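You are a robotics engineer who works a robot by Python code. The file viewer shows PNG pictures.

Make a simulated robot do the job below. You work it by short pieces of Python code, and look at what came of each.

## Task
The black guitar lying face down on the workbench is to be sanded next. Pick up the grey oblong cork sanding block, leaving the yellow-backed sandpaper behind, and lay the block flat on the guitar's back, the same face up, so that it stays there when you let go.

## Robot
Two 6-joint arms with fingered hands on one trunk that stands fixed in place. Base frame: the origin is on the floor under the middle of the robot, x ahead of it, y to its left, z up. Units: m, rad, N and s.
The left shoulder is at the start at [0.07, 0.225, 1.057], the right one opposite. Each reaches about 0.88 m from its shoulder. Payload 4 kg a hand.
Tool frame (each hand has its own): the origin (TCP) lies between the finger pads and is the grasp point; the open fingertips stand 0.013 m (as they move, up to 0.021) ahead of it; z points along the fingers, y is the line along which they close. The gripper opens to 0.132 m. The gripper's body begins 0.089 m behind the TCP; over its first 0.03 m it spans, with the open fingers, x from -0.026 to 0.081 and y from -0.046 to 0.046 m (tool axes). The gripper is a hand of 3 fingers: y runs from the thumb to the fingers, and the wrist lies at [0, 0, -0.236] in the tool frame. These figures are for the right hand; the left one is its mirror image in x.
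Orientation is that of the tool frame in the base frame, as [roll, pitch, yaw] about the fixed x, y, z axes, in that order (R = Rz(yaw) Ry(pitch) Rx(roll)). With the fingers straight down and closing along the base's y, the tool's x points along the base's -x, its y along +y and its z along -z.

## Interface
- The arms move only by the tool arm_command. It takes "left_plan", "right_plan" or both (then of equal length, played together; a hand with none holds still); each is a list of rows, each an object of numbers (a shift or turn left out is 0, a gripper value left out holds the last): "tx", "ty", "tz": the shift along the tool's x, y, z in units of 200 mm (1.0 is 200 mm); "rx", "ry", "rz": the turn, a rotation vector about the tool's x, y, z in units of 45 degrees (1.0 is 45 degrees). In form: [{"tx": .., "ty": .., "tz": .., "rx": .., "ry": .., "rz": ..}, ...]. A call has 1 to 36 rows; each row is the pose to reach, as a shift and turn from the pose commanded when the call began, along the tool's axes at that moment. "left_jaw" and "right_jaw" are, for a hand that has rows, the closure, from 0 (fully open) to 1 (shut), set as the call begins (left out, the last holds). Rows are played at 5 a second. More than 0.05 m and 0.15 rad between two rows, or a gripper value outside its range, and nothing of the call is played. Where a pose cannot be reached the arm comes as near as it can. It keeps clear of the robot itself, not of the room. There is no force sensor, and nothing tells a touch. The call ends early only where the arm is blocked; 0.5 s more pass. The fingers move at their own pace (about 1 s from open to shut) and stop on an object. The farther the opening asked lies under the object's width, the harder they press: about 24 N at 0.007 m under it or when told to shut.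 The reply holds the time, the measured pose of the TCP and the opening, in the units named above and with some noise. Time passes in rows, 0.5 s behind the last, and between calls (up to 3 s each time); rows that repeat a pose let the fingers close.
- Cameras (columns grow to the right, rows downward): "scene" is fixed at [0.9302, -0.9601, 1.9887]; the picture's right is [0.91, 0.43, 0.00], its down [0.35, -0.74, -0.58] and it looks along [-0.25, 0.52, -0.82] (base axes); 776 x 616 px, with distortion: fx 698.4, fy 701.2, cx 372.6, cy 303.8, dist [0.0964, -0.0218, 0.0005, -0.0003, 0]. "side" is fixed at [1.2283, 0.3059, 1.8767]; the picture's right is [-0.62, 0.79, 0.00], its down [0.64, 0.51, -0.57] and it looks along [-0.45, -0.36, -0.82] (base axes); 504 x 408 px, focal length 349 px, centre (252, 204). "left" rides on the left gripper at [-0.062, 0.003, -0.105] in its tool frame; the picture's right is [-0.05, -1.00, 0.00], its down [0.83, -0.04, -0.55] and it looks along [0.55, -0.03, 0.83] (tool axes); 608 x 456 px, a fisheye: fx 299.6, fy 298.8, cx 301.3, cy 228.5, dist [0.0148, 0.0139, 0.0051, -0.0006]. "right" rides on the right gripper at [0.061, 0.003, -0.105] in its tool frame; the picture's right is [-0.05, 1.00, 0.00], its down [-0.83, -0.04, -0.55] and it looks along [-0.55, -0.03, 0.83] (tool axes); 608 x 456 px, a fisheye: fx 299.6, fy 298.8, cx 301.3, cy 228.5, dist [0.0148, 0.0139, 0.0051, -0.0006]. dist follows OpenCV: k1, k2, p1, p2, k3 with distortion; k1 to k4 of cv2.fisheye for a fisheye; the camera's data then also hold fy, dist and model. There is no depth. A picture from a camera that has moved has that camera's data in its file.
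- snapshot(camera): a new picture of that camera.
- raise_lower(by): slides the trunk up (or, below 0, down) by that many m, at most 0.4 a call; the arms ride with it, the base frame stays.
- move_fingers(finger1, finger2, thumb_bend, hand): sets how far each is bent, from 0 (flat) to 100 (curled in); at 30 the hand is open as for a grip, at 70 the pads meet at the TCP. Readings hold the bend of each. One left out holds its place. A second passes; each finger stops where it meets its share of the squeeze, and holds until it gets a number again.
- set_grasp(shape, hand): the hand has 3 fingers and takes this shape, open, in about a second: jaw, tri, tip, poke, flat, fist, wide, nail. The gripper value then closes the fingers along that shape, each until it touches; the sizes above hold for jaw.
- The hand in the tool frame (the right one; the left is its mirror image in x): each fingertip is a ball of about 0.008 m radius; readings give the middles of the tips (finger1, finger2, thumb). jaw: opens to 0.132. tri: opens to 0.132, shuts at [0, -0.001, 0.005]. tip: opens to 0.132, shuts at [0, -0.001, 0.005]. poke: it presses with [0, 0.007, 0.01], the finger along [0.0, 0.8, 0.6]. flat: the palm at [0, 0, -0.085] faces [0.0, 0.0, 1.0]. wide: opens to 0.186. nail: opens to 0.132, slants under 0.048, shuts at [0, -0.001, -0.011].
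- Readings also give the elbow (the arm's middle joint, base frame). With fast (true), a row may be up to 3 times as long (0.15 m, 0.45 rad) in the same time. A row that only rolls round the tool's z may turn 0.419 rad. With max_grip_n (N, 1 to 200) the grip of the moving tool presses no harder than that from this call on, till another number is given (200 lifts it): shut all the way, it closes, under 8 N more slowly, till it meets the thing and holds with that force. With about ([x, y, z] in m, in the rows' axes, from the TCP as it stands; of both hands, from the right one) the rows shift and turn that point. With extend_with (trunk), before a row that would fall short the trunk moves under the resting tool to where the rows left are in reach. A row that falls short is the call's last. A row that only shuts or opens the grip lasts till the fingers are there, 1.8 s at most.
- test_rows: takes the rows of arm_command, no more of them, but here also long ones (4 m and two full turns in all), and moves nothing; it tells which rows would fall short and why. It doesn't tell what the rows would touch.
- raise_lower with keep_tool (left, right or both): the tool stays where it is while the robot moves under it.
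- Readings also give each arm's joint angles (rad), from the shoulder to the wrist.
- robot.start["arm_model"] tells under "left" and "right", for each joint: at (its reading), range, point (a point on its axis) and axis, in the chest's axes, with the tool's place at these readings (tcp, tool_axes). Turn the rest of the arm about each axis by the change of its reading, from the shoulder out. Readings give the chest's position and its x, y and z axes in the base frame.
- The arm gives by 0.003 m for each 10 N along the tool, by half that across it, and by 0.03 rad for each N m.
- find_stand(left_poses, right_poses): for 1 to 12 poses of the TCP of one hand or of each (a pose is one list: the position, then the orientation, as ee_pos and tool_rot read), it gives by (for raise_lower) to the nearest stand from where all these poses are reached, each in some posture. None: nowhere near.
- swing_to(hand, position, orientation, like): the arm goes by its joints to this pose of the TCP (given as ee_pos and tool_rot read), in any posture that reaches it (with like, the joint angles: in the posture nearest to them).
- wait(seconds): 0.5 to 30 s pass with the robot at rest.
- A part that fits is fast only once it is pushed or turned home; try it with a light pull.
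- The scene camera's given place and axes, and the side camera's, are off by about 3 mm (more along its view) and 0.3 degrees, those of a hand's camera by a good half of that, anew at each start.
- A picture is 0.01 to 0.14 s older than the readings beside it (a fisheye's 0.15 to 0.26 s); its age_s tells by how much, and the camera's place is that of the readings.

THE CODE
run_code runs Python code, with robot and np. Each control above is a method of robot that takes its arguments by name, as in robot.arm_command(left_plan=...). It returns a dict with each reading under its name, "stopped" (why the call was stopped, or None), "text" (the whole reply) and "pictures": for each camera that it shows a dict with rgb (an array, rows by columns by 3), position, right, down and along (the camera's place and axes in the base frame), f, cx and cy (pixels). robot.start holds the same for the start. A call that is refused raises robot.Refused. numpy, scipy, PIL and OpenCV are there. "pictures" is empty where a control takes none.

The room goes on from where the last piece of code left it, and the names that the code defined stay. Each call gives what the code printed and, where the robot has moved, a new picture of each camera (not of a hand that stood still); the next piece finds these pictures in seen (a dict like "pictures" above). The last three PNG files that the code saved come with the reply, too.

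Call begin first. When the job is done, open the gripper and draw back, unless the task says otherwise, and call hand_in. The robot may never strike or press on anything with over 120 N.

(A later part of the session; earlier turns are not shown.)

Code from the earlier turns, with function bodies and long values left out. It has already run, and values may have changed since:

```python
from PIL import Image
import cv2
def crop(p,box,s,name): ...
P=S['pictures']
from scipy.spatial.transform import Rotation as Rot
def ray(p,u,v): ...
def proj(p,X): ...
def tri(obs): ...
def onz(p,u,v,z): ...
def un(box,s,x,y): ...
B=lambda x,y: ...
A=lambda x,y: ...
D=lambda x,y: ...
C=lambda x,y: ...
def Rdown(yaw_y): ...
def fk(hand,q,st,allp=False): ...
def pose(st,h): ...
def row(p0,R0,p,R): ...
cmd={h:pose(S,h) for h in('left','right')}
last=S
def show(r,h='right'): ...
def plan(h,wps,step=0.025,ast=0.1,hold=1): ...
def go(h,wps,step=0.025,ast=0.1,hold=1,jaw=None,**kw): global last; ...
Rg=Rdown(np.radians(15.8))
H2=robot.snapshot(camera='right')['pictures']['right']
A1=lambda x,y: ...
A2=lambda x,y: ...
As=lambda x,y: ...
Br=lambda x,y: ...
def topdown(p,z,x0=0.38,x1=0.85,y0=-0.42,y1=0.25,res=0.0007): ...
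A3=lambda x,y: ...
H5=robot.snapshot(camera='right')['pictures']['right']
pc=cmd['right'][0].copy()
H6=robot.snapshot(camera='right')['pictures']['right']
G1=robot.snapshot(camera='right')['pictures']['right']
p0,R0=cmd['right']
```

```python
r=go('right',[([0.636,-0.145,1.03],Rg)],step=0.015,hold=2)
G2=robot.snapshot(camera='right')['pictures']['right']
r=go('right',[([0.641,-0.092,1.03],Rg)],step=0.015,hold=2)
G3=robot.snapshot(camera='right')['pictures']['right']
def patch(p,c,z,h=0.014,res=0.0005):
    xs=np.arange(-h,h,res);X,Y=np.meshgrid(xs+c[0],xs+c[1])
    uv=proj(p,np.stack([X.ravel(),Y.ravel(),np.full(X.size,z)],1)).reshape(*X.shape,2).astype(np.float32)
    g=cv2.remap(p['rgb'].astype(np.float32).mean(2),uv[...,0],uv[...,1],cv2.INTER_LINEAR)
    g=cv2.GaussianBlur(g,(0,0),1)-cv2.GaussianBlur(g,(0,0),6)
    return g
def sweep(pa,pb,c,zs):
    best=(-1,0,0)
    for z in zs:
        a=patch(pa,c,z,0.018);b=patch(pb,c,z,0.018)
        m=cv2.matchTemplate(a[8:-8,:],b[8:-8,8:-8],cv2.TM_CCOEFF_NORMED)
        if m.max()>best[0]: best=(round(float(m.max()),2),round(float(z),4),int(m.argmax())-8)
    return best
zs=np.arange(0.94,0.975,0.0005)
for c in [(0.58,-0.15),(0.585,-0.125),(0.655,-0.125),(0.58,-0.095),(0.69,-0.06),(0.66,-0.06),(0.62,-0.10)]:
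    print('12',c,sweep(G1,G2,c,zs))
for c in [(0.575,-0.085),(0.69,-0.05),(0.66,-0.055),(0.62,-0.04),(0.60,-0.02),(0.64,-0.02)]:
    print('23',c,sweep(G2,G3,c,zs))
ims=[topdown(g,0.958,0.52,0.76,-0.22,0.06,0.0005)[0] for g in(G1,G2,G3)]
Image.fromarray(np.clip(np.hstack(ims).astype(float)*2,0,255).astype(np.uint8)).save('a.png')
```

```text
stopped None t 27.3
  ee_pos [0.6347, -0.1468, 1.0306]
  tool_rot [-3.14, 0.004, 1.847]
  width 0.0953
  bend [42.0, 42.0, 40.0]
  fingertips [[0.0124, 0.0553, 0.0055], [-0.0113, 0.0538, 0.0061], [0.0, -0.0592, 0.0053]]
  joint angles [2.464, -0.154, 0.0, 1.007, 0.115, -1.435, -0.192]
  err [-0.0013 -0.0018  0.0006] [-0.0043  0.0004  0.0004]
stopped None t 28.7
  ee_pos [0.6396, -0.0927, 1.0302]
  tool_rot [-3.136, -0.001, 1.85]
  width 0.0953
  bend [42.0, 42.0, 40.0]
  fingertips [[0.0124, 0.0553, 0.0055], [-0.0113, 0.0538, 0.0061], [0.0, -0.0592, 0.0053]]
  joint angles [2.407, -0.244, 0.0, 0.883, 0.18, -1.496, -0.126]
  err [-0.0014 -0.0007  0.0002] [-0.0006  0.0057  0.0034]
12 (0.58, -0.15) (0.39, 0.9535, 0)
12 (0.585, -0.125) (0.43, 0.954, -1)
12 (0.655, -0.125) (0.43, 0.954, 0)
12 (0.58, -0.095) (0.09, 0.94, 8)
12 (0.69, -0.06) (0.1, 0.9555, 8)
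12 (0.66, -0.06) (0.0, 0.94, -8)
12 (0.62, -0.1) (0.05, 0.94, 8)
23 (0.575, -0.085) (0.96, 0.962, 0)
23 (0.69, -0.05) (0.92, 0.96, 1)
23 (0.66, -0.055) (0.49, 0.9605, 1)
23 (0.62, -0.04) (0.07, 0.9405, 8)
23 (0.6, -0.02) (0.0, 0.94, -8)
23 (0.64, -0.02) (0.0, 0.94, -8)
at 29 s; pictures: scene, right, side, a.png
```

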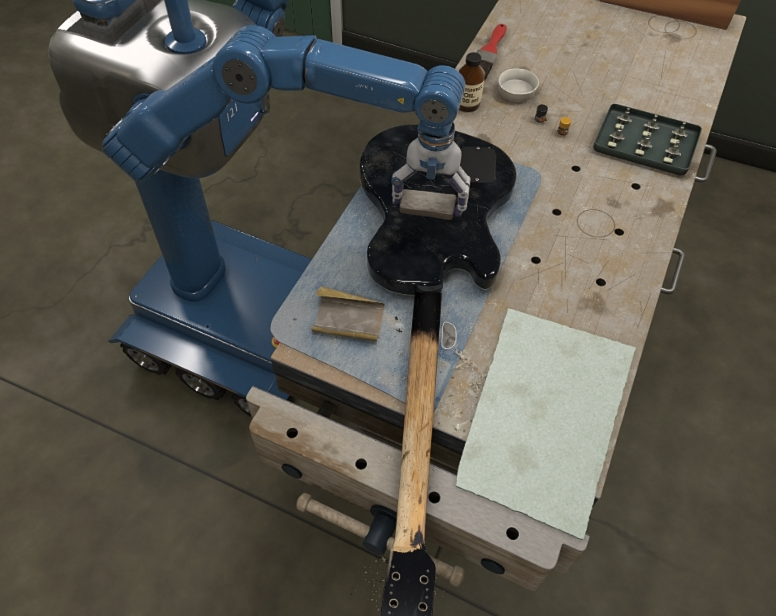

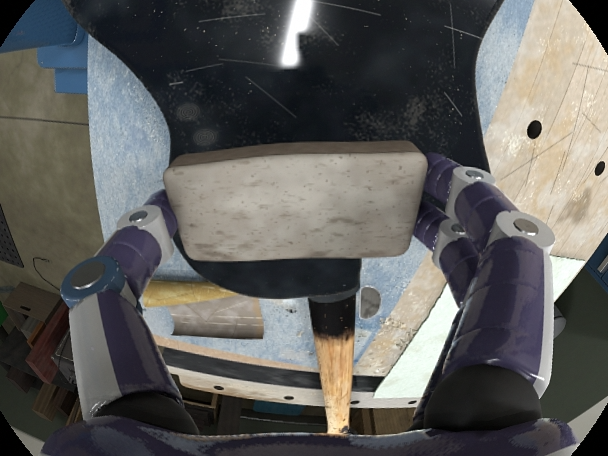

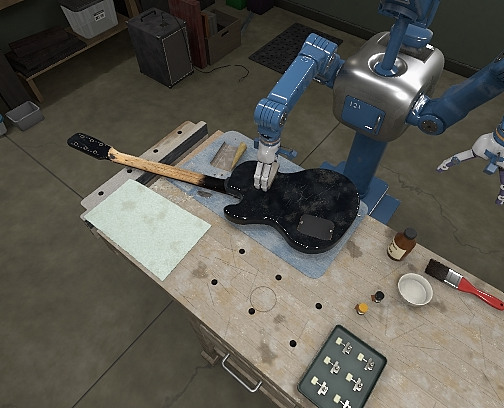

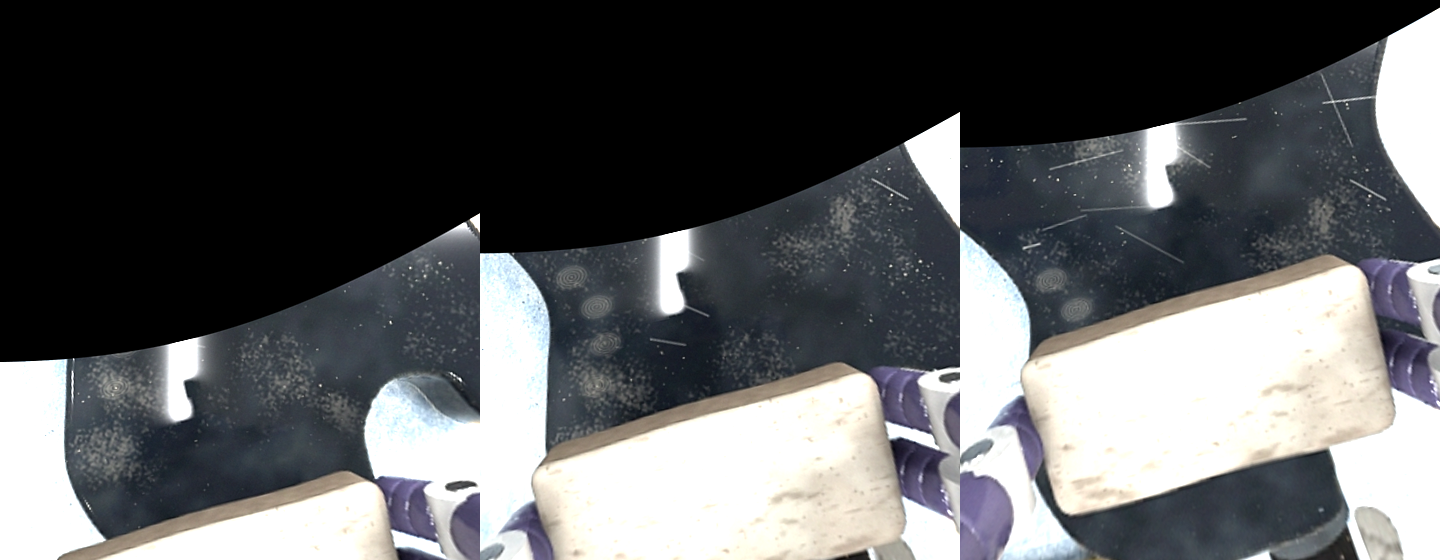

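```python
def shift(a,b,box):
    x0,y0,x1,y1=box
    f=lambda p:p['rgb'].astype(np.float32).mean(2)[y0:y1,x0:x1]
    w=cv2.createHanningWindow((x1-x0,y1-y0),cv2.CV_32F)
    a_,b_=f(a),f(b)
    M=np.eye(2,3,dtype=np.float32)
    try:
        cc,M=cv2.findTransformECC(a_,b_,M,cv2.MOTION_TRANSLATION,(3,100,1e-5),None,3)
        return np.round(M[:,2],2),round(cc,2)
    except Exception as e: return None
r=go('right',[([0.641,-0.092,0.990],Rg)],step=0.008,hold=0)
r=go('right',[([0.641,-0.092,0.982],Rg)],step=0.003,hold=2)
K=[robot.snapshot(camera='right')['pictures']['right']]
for z in (0.979,0.9765):
    r=go('right',[([0.641,-0.092,z],Rg)],step=0.0015,hold=2)
    K.append(robot.snapshot(camera='right')['pictures']['right'])
    print('block',shift(K[0],K[-1],(200,170,400,245)),'guitar L',shift(K[-2],K[-1],(110,70,220,135)),'R',shift(K[-2],K[-1],(390,40,500,125)))
crop(K[-1],(90,20,530,320),3,'b.png')
crop(robot.snapshot(camera='scene')['pictures']['scene'],(365,165,505,275),7,'a.png')
crop(robot.snapshot(camera='side')['pictures']['side'],(225,150,315,230),10,'c.png')
```

```text
stopped None t 30.3
  ee_pos [0.6402, -0.0937, 0.9904]
  tool_rot [-3.136, -0.001, 1.85]
  width 0.0951
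  bend [42.0, 42.0, 40.0]
  fingertips [[0.0122, 0.0538, 0.0065], [-0.0122, 0.0539, 0.005], [0.0, -0.0592, 0.0053]]
  joint angles [2.395, -0.257, 0.0, 0.988, 0.188, -1.379, -0.138]
  err [-0.0008 -0.0017  0.0004] [-0.0006  0.0057  0.0034]
stopped None t 31.4
  ee_pos [0.6408, -0.0941, 0.9815]
  tool_rot [-3.136, -0.001, 1.85]
  width 0.0951
  bend [42.0, 42.0, 40.0]
  fingertips [[0.0122, 0.0538, 0.0065], [-0.0122, 0.0539, 0.005], [0.0, -0.0592, 0.0053]]
  joint angles [2.393, -0.258, 0.0, 1.011, 0.19, -1.356, -0.141]
  err [-0.0002 -0.0021 -0.0005] [-0.0006  0.0057  0.0034]
stopped None t 32.3
  ee_pos [0.6405, -0.0927, 0.9797]
  tool_rot [-3.136, -0.001, 1.85]
  width 0.0951
  bend [42.0, 42.0, 40.0]
  fingertips [[0.0122, 0.0538, 0.0065], [-0.0122, 0.0539, 0.005], [0.0, -0.0592, 0.0053]]
  joint angles [2.389, -0.258, 0.0, 1.012, 0.19, -1.351, -0.141]
  err [-0.0005 -0.0007  0.0007] [-0.0006  0.0057  0.0034]
block (array([0.01, 0.  ], dtype=float32), 1.0) guitar L (array([-2.44,  1.95], dtype=float32), 0.98) R (array([1.43, 1.85], dtype=float32), 0.96)
stopped None t 33.2
  ee_pos [0.6389, -0.0937, 0.9758]
  tool_rot [-3.136, -0.001, 1.85]
  width 0.0951
  bend [42.0, 42.0, 40.0]
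  fingertips [[0.0122, 0.0538, 0.0065], [-0.0122, 0.0539, 0.005], [0.0, -0.0592, 0.0053]]
  joint angles [2.391, -0.258, 0.0, 1.023, 0.192, -1.34, -0.143]
  err [-0.0021 -0.0017 -0.0007] [-0.0006  0.0057  0.0034]
block (array([ 0.01, -0.02], dtype=float32), 1.0) guitar L (array([-3.03, -0.46], dtype=float32), 0.97) R (array([ 4.35, -0.32], dtype=float32), 0.93)
at 33 s; pictures: scene, right, side, b.png, a.png, c.png
```

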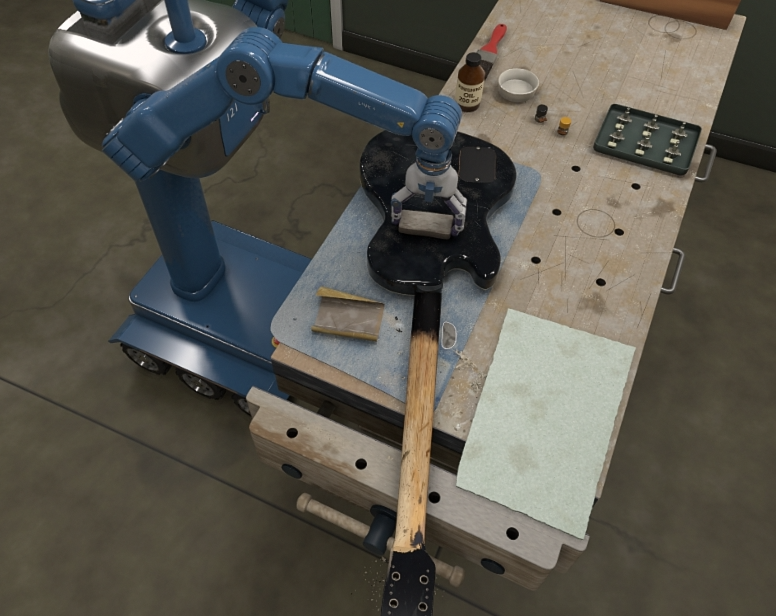

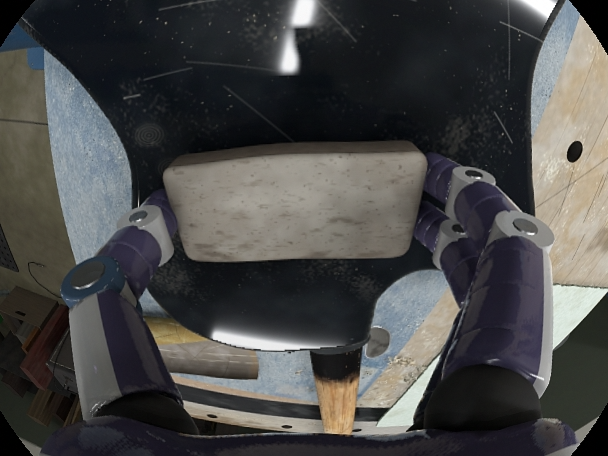

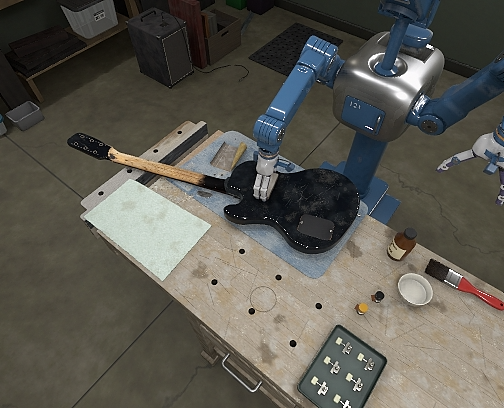

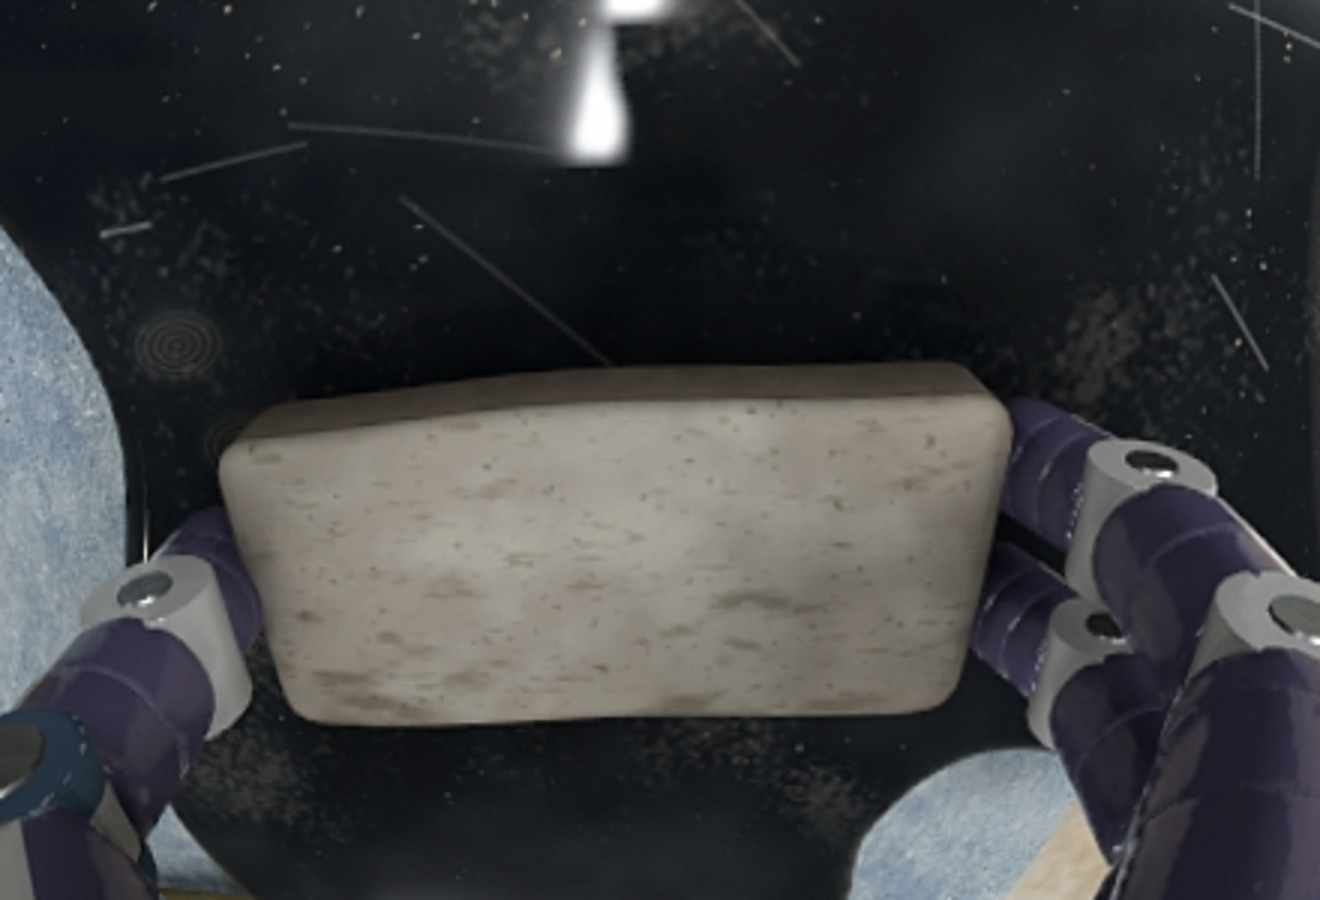

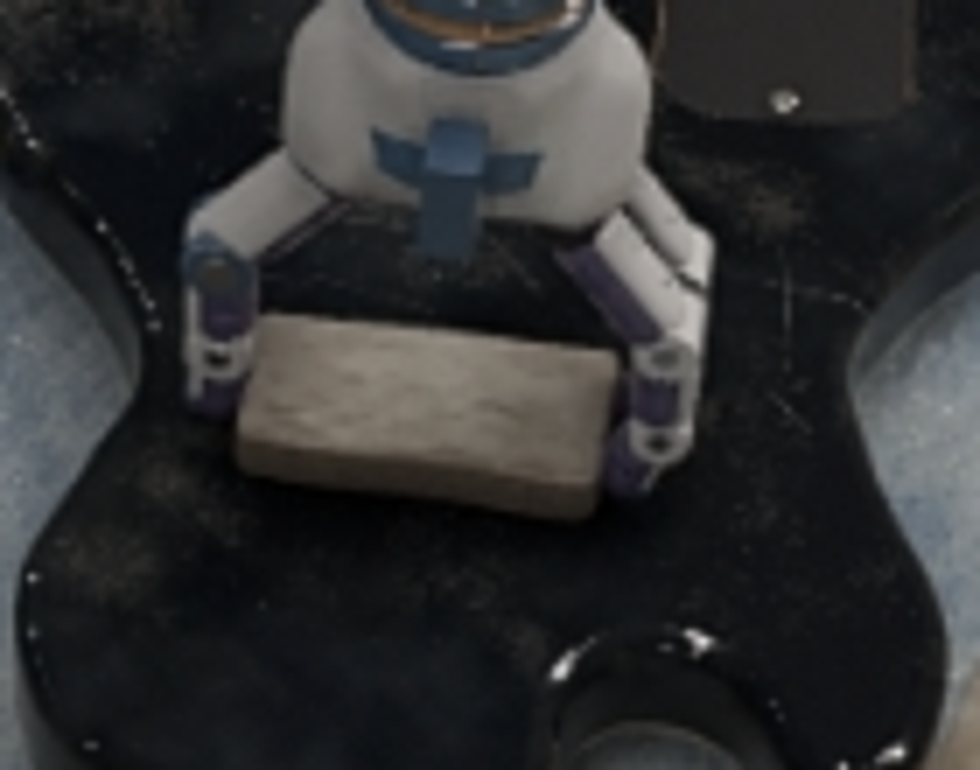

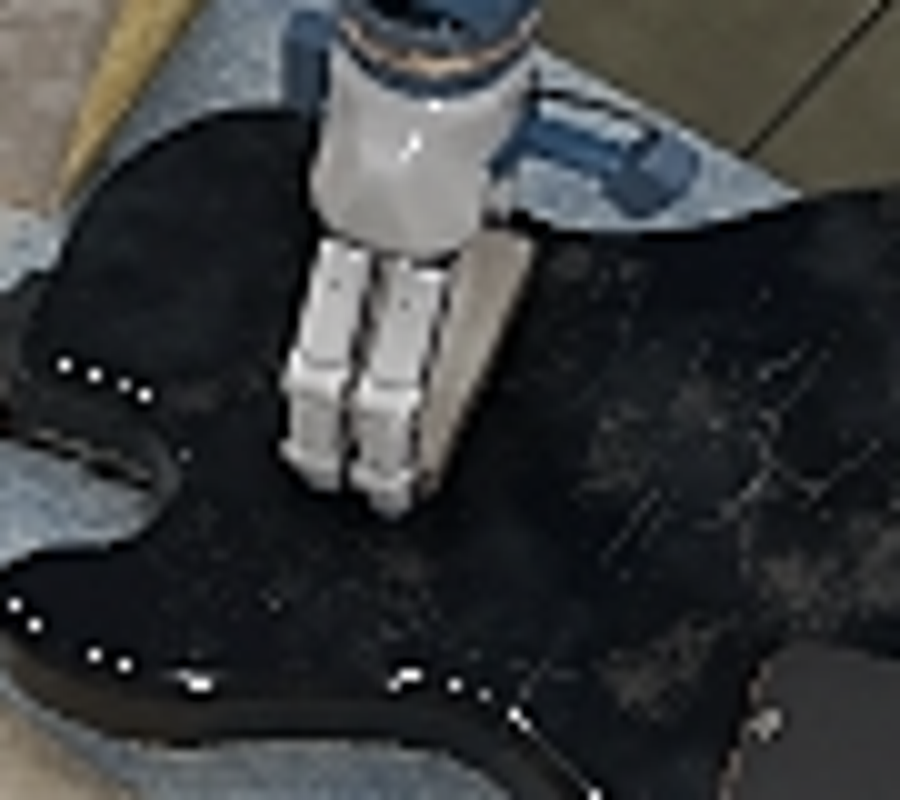

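```python
for z in (0.975,0.9735,0.972,0.9705):
    r=go('right',[([0.641,-0.092,z],Rg)],step=0.0015,hold=2)
    K.append(robot.snapshot(camera='right')['pictures']['right'])
    b=shift(K[0],K[-1],(200,170,400,245));L=shift(K[-2],K[-1],(110,70,220,135));Rr=shift(K[-2],K[-1],(390,40,500,125))
    print(z,'block',b,'guitar L',L,'R',Rr,'spread',Rr[0][0]-L[0][0])
    if np.abs(b[0]).max()>0.25 or Rr[0][0]-L[0][0]<1.2: print('contact');break
crop(K[-1],(90,20,530,320),3,'b.png')
crop(robot.snapshot(camera='scene')['pictures']['scene'],(365,165,505,275),7,'a.png')
```

```text
stopped None t 33.9
  ee_pos [0.6393, -0.0938, 0.9754]
  tool_rot [-3.136, -0.001, 1.85]
  width 0.0951
  bend [42.0, 42.0, 40.0]
  fingertips [[0.0122, 0.0538, 0.0065], [-0.0122, 0.0539, 0.005], [0.0, -0.0592, 0.0053]]
  joint angles [2.389, -0.26, 0.0, 1.026, 0.192, -1.337, -0.143]
  err [-0.0017 -0.0018  0.0004] [-0.0006  0.0057  0.0034]
0.975 block (array([-0.  , -0.03], dtype=float32), 1.0) guitar L (array([-1.78,  1.28], dtype=float32), 0.98) R (array([1.78, 1.36], dtype=float32), 0.98) spread 3.56
stopped None t 34.6
  ee_pos [0.6396, -0.0932, 0.974]
  tool_rot [-3.136, -0.001, 1.85]
  width 0.0951
  bend [42.0, 42.0, 40.0]
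  fingertips [[0.0122, 0.0538, 0.0065], [-0.0122, 0.0539, 0.005], [0.0, -0.0592, 0.0053]]
  joint angles [2.388, -0.26, 0.0, 1.026, 0.192, -1.335, -0.143]
  err [-0.0014 -0.0012  0.0005] [-0.0006  0.0057  0.0034]
0.9735 block (array([-0.03, -0.02], dtype=float32), 1.0) guitar L (array([-0.88,  0.82], dtype=float32), 0.99) R (array([0.72, 0.75], dtype=float32), 0.99) spread 1.6
stopped None t 35.7
  ee_pos [0.6389, -0.0941, 0.9721]
  tool_rot [-3.136, -0.001, 1.85]
  width 0.075
  bend [49.0, 48.0, 47.0]
  fingertips [[0.0122, 0.0426, 0.0052], [-0.0121, 0.0434, 0.0062], [-0.0004, -0.0479, 0.0053]]
  joint angles [2.391, -0.262, 0.0, 1.037, 0.194, -1.326, -0.145]
  err [-0.0021 -0.0021  0.0001] [-0.0006  0.0057  0.0034]
0.972 block (array([  3.22, -16.91], dtype=float32), 0.4) guitar L (array([-0.07,  0.64], dtype=float32), 0.96) R (array([3.66, 1.23], dtype=float32), 0.96) spread 3.73
contact
at 36 s; pictures: scene, right, side, b.png, a.png
```

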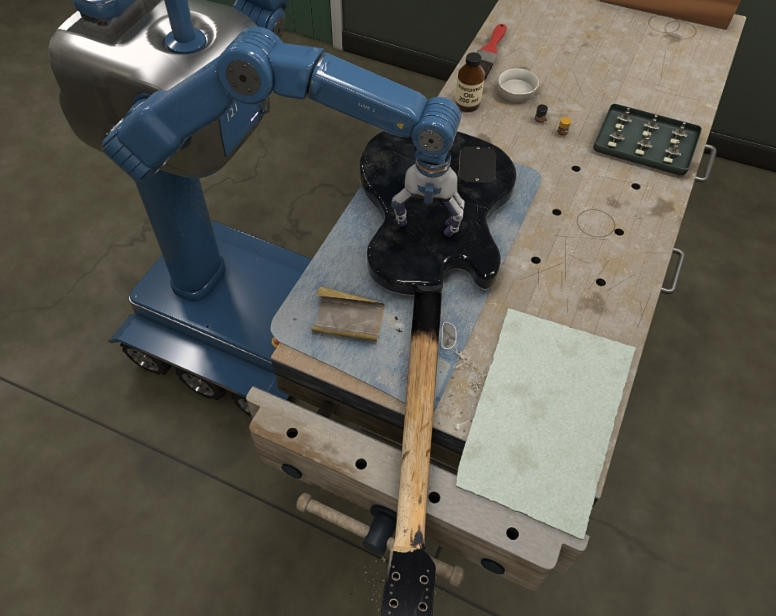

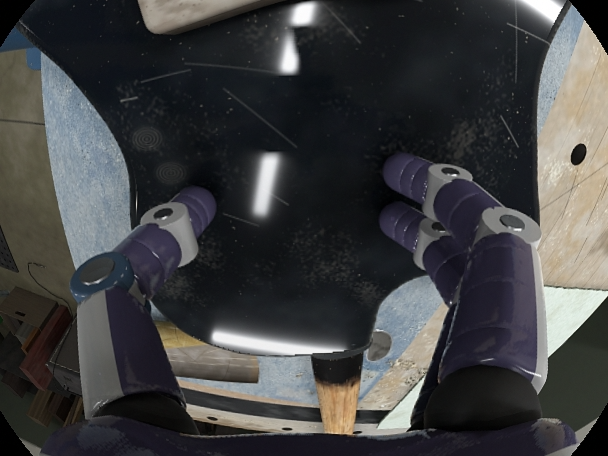

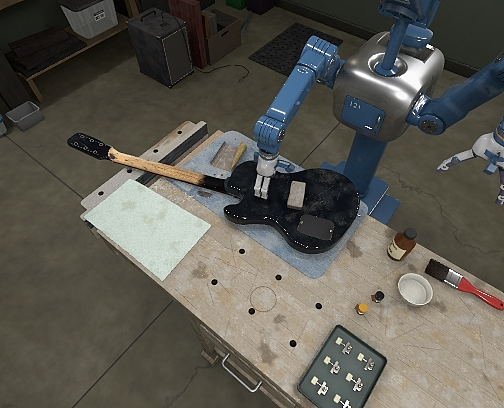

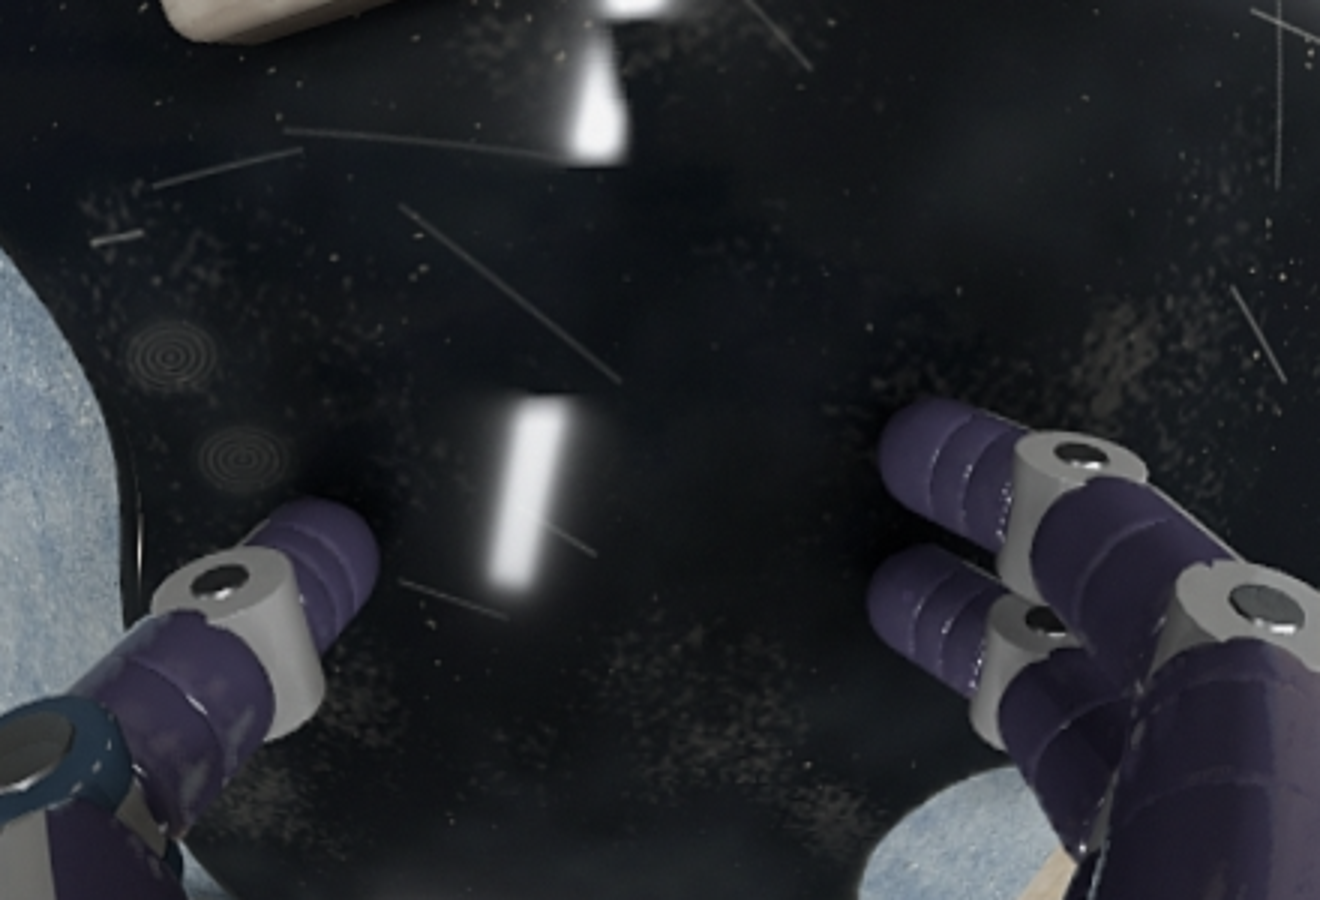

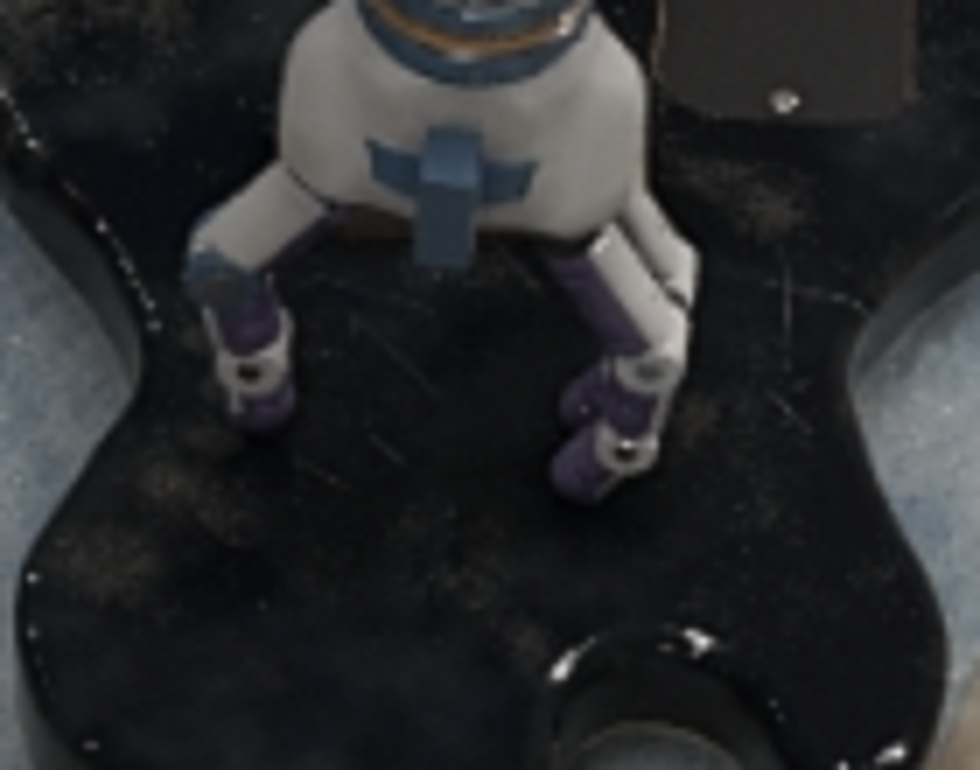

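```python
r=go('right',[([0.641,-0.095,1.00],Rg),([0.641,-0.095,1.07],Rg)],step=0.012,hold=2)
r=go('right',[(cmd['right'][0],Rg)],hold=4,jaw=0.0)
J1=robot.snapshot(camera='right')['pictures']['right']
sd=robot.snapshot(camera='side')['pictures']['side']
crop(J1,(140,0,440,150),4,'b.png')
crop(sd,(255,160,345,240),10,'c.png')
```

```text
stopped None t 38.0
  ee_pos [0.639, -0.0964, 1.0708]
  tool_rot [-3.136, -0.001, 1.849]
  width 0.0731
  bend [48.0, 48.0, 48.0]
  fingertips [[0.0114, 0.0435, 0.0048], [-0.0126, 0.0442, 0.0054], [0.0002, -0.046, 0.0042]]
  joint angles [2.391, -0.223, 0.0, 0.737, 0.162, -1.628, -0.115]
  err [-0.002  -0.0014  0.0008] [-0.0006  0.0057  0.0024]
stopped None t 39.8
  ee_pos [0.6389, -0.0962, 1.0705]
  tool_rot [-3.136, -0.002, 1.85]
  width 0.132
  bend [30.0, 30.0, 29.0]
  fingertips [[0.0117, 0.0745, 0.0049], [-0.0123, 0.0742, 0.0054], [-0.0002, -0.0744, 0.0037]]
  joint angles [2.391, -0.223, 0.0, 0.737, 0.162, -1.628, -0.115]
  err [-0.0021 -0.0012  0.0005] [0.0004 0.0059 0.0034]
at 40 s; pictures: scene, right, side, b.png, c.png
```

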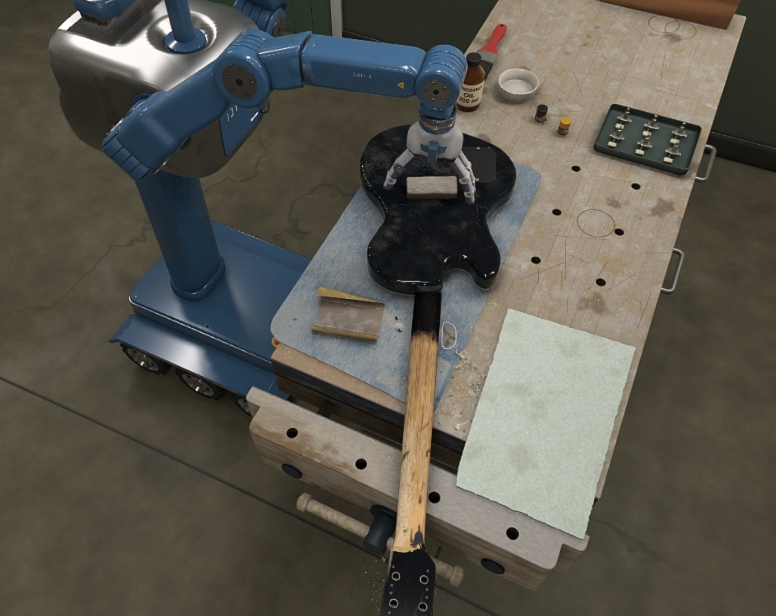

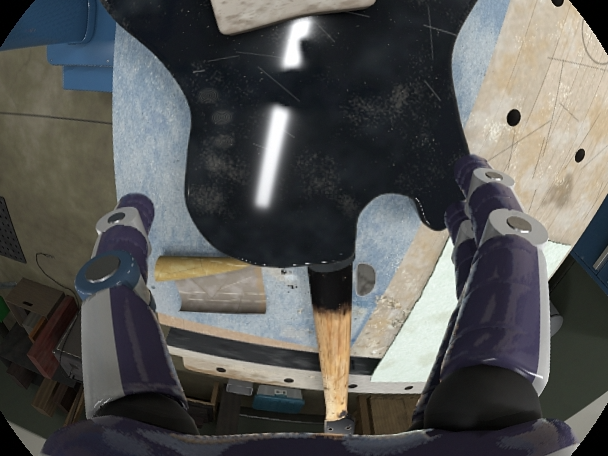

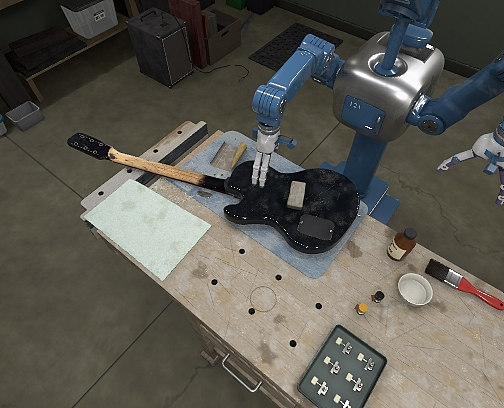

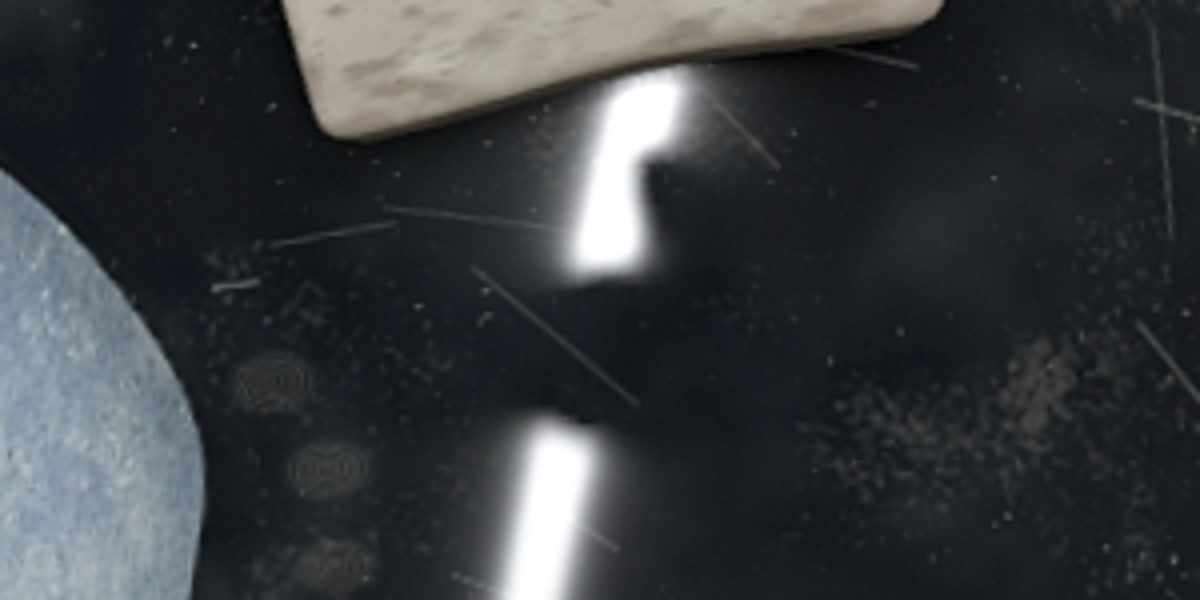

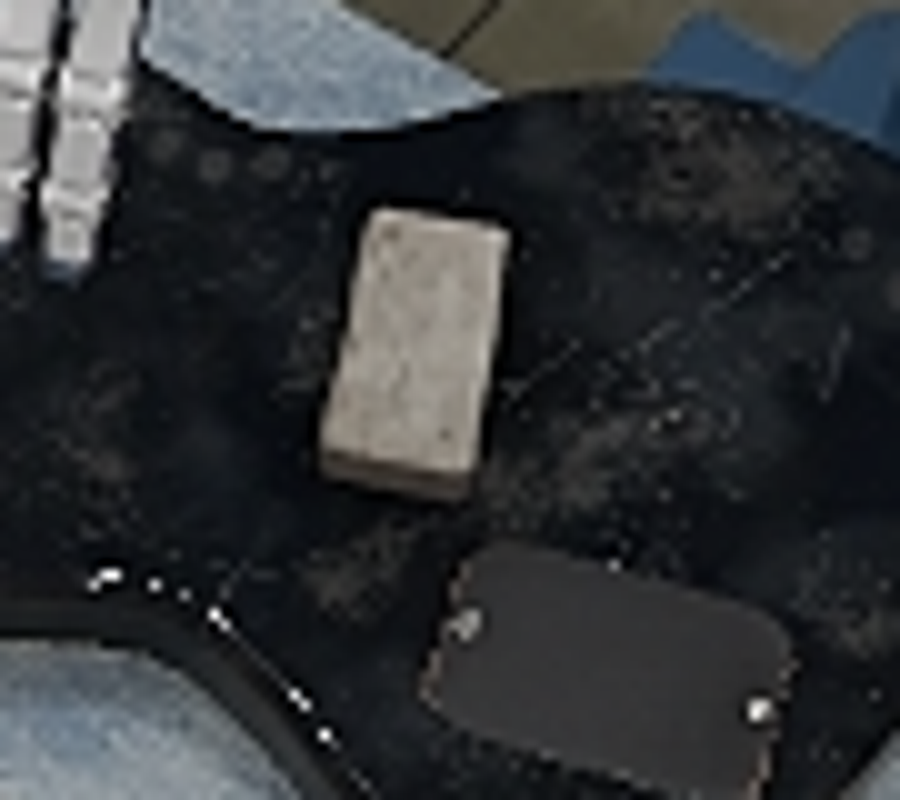

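```python
Rt=Rg@Rot.from_euler('y',0.42).as_matrix()
print(Rt[:,2])
r=go('right',[([0.63,-0.085,1.07],Rt)],step=0.015,ast=0.06,hold=2)
J2=robot.snapshot(camera='right')['pictures']['right']
sc=robot.snapshot(camera='scene')['pictures']['scene']
im,px=topdown(J2,0.977,0.52,0.70,-0.06,0.09,0.0002);Image.fromarray(im).save('a.png')
im2,_=topdown(H2,0.921,0.49,0.67,-0.40,-0.25,0.0002);Image.fromarray(im2).save('b.png')
for nm,box in [('neck',(395,330,445,560)),('head',(378,545,440,612)),('paper',(305,325,390,345)),('horn',(440,250,505,295))]:
    print(nm,shift(P['scene'],sc,box))
```

```text
[-0.111   0.3924 -0.9131]
stopped None t 42.1
  ee_pos [0.6294, -0.0858, 1.0701]
  tool_rot [-3.137, -0.421, 1.845]
  width 0.132
  bend [30.0, 30.0, 29.0]
  fingertips [[0.0117, 0.0745, 0.0049], [-0.0123, 0.0742, 0.0054], [-0.0002, -0.0744, 0.0037]]
  joint angles [2.374, -0.082, 0.0, 0.798, 0.468, -1.649, -0.204]
  err [-0.0006 -0.0008  0.0001] [-0.0002  0.0043  0.0003]
neck (array([-0.02,  0.03], dtype=float32), 1.0)
head (array([0.01, 0.01], dtype=float32), 1.0)
paper (array([0.14, 1.3 ], dtype=float32), 0.62)
horn (array([-0.02,  0.04], dtype=float32), 1.0)
at 42 s; pictures: scene, right, side, a.png, b.png
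```

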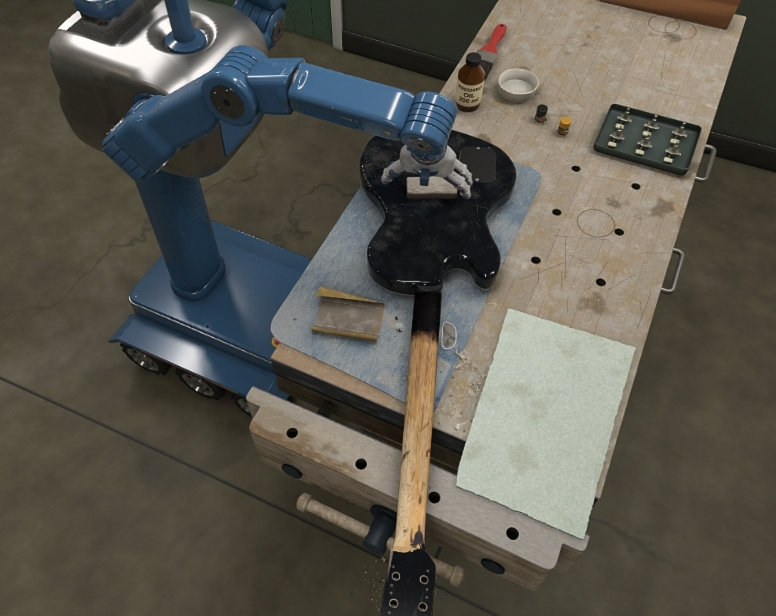

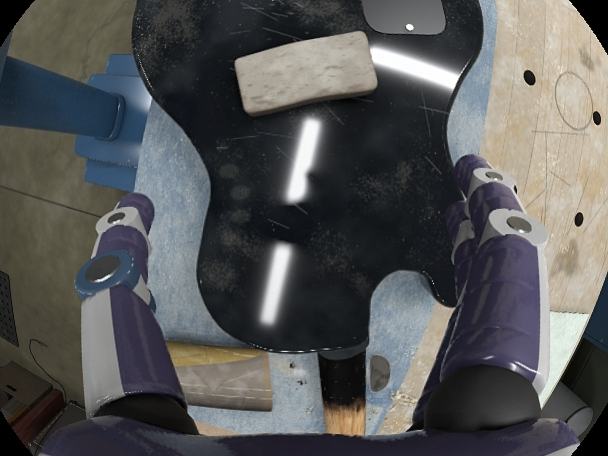

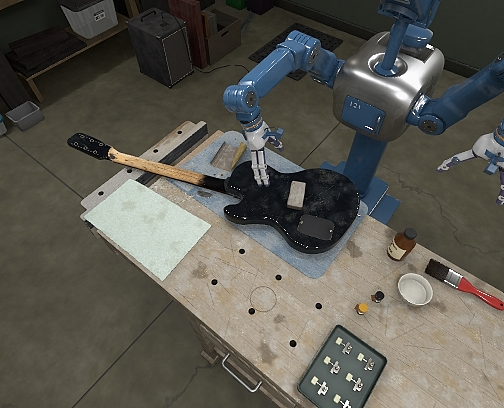

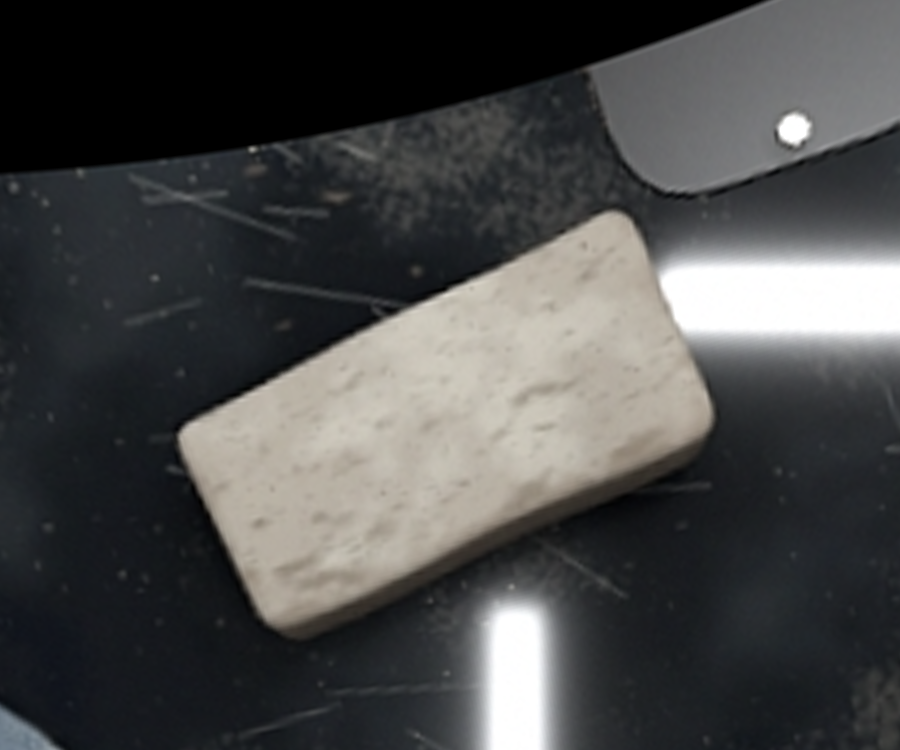

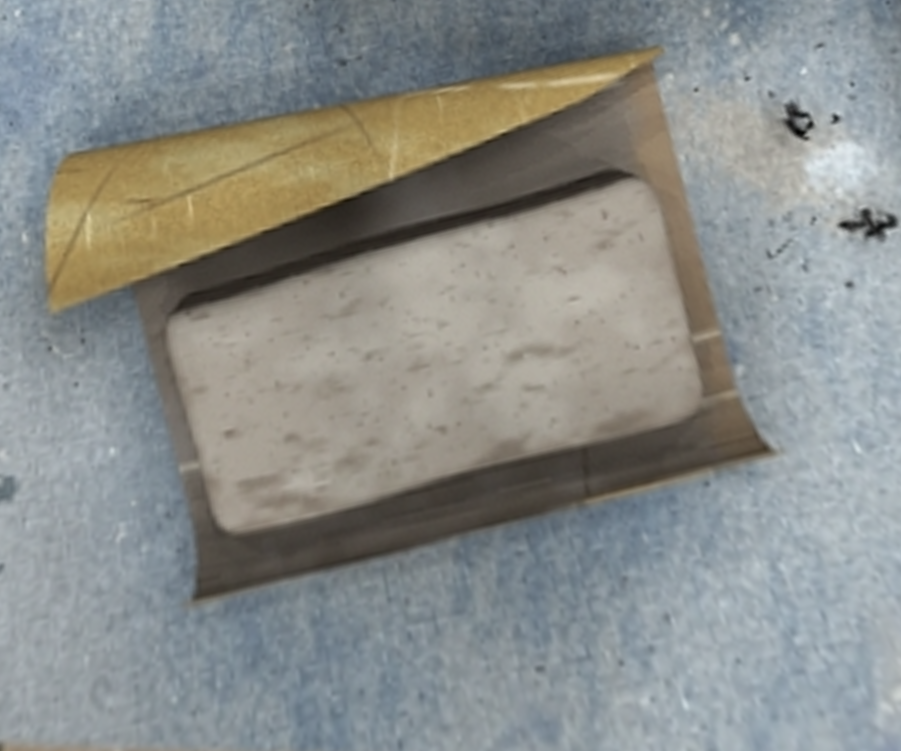

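```python
cb=np.array([[0.52+u*0.0002,0.09-v*0.0002] for u,v in[(172,430),(624,203),(722,420),(274,636)]])
ax=cb[1]-cb[0]+cb[2]-cb[3];hb=np.arctan2(ax[1],ax[0]);print(cb.mean(0),np.degrees(hb))
c=cb.mean(0)
for hand,sg in(('right',1),('left',-1)):
  for hd in (0,np.pi):
    for tilt in (0,0.1,0.15,0.2,0.25,0.3):
        u=np.array([np.cos(hb),np.sin(hb),0])
        R=Rot.from_rotvec(u*sg*tilt).as_matrix()@Rdown(hb+hd);e=list(Rot.from_matrix(R).as_euler('xyz'))
        res=robot.find_stand(**{hand+'_poses':[[c[0],c[1],0.972]+e,[c[0],c[1],1.02]+e]})
        print(hand,round(hd,1),tilt,res['by'],end=' | ')
    print()
```

```text
[0.6096 0.0055] 26.207436153982204
right 0 0 None | right 0 0.1 None | right 0 0.15 None | right 0 0.2 None | right 0 0.25 None | right 0 0.3 None | 
right 3.1 0 None | right 3.1 0.1 None | right 3.1 0.15 None | right 3.1 0.2 None | right 3.1 0.25 None | right 3.1 0.3 None | 
left 0 0 None | left 0 0.1 None | left 0 0.15 None | left 0 0.2 None | left 0 0.25 None | left 0 0.3 None | 
left 3.1 0 None | left 3.1 0.1 None | left 3.1 0.15 None | left 3.1 0.2 None | left 3.1 0.25 None | left 3.1 0.3 None |
at 42 s; pictures: scene, side
```

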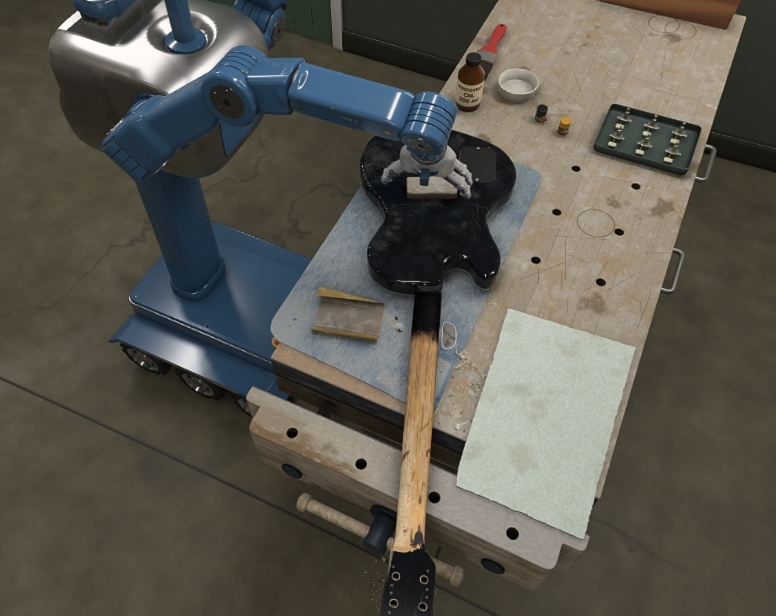

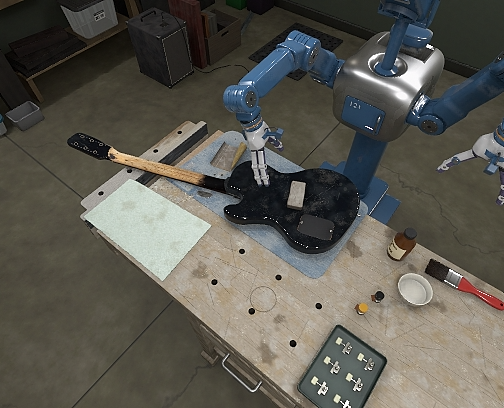

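```python
r=go('right',[([0.60,-0.18,1.11],Rg),([0.50,-0.42,1.16],Rg)],step=0.02,ast=0.06,hold=2)
s1=robot.snapshot(camera='scene')['pictures']['scene']
robot.wait(seconds=5)
s2=robot.snapshot(camera='scene')['pictures']['scene'];sd2=robot.snapshot(camera='side')['pictures']['side']
print('block drift px',shift(s1,s2,(398,168,466,208)),'side since slip',shift(sd,sd2,(280,175,312,215)))
for nm,box in [('guitar',(440,250,505,295)),('paper curl',(312,284,388,300)),('paper low',(308,333,384,344)),('bottle',(450,50,492,115)),('bowl',(495,65,542,105)),('brush',(478,20,512,66)),('tray',(592,100,704,178)),('sheet',(455,305,640,540))]:
    print(nm,shift(P['scene'],s2,box))
crop(s2,(395,160,470,215),12,'a.png')
Image.fromarray(np.hstack([P['scene']['rgb'][110:360,290:530],s2['rgb'][110:360,290:530]])).resize((1440,750),Image.BICUBIC).save('b.png')
Jp=lambda u,v:(J2,*proj(J2,[0.52+u*0.0002,0.09-v*0.0002,0.977])[0])
Dp=lambda x,y:(sd,*un((255,160),10,x,y))
for o in [[Jp(172,430),Dp(512,228)],[Jp(624,203),Dp(474,476)],[Jp(722,420),Dp(319,450)],[Jp(274,636),Dp(369,207)]]: print(tri(o))
```

```text
stopped None t 47.0
  ee_pos [0.4995, -0.4213, 1.1626]
  tool_rot [-3.139, -0.001, 1.848]
  width 0.132
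  bend [30.0, 30.0, 29.0]
  fingertips [[0.0117, 0.0745, 0.0049], [-0.0123, 0.0742, 0.0054], [-0.0002, -0.0744, 0.0037]]
  joint angles [2.901, 0.424, 0.0, 1.152, -0.415, -1.696, -0.447]
  err [-0.0005 -0.0013  0.0026] [0.0003 0.0028 0.0014]
block drift px (array([0.  , 0.01], dtype=float32), 1.0) side since slip (array([-0.05,  0.  ], dtype=float32), 1.0)
guitar (array([-0.01,  0.02], dtype=float32), 1.0)
paper curl (array([ 0.02, -0.04], dtype=float32), 0.99)
paper low (array([-0.27,  0.02], dtype=float32), 0.94)
bottle (array([-0.01, -0.03], dtype=float32), 0.98)
bowl (array([ 0.01, -0.  ], dtype=float32), 1.0)
brush (array([0.04, 0.17], dtype=float32), 0.95)
tray (array([ 0.  , -0.01], dtype=float32), 1.0)
sheet (array([ 0.02, -0.01], dtype=float32), 1.0)
(array([0.557 , 0.0017, 0.9819]), [0.0009556006621016241, 0.0009556006621017048])
(array([0.6456, 0.0465, 0.9801]), [0.0014573145222837214, 0.0014573145222836314])
(array([0.6658, 0.0034, 0.9785]), [0.0026094399365596734, 0.0026094399365597237])
(array([ 0.5777, -0.0394,  0.9818]), [0.0020815157507111993, 0.0020815157507111165])
at 52 s; pictures: scene, right, side, a.png, b.png
```

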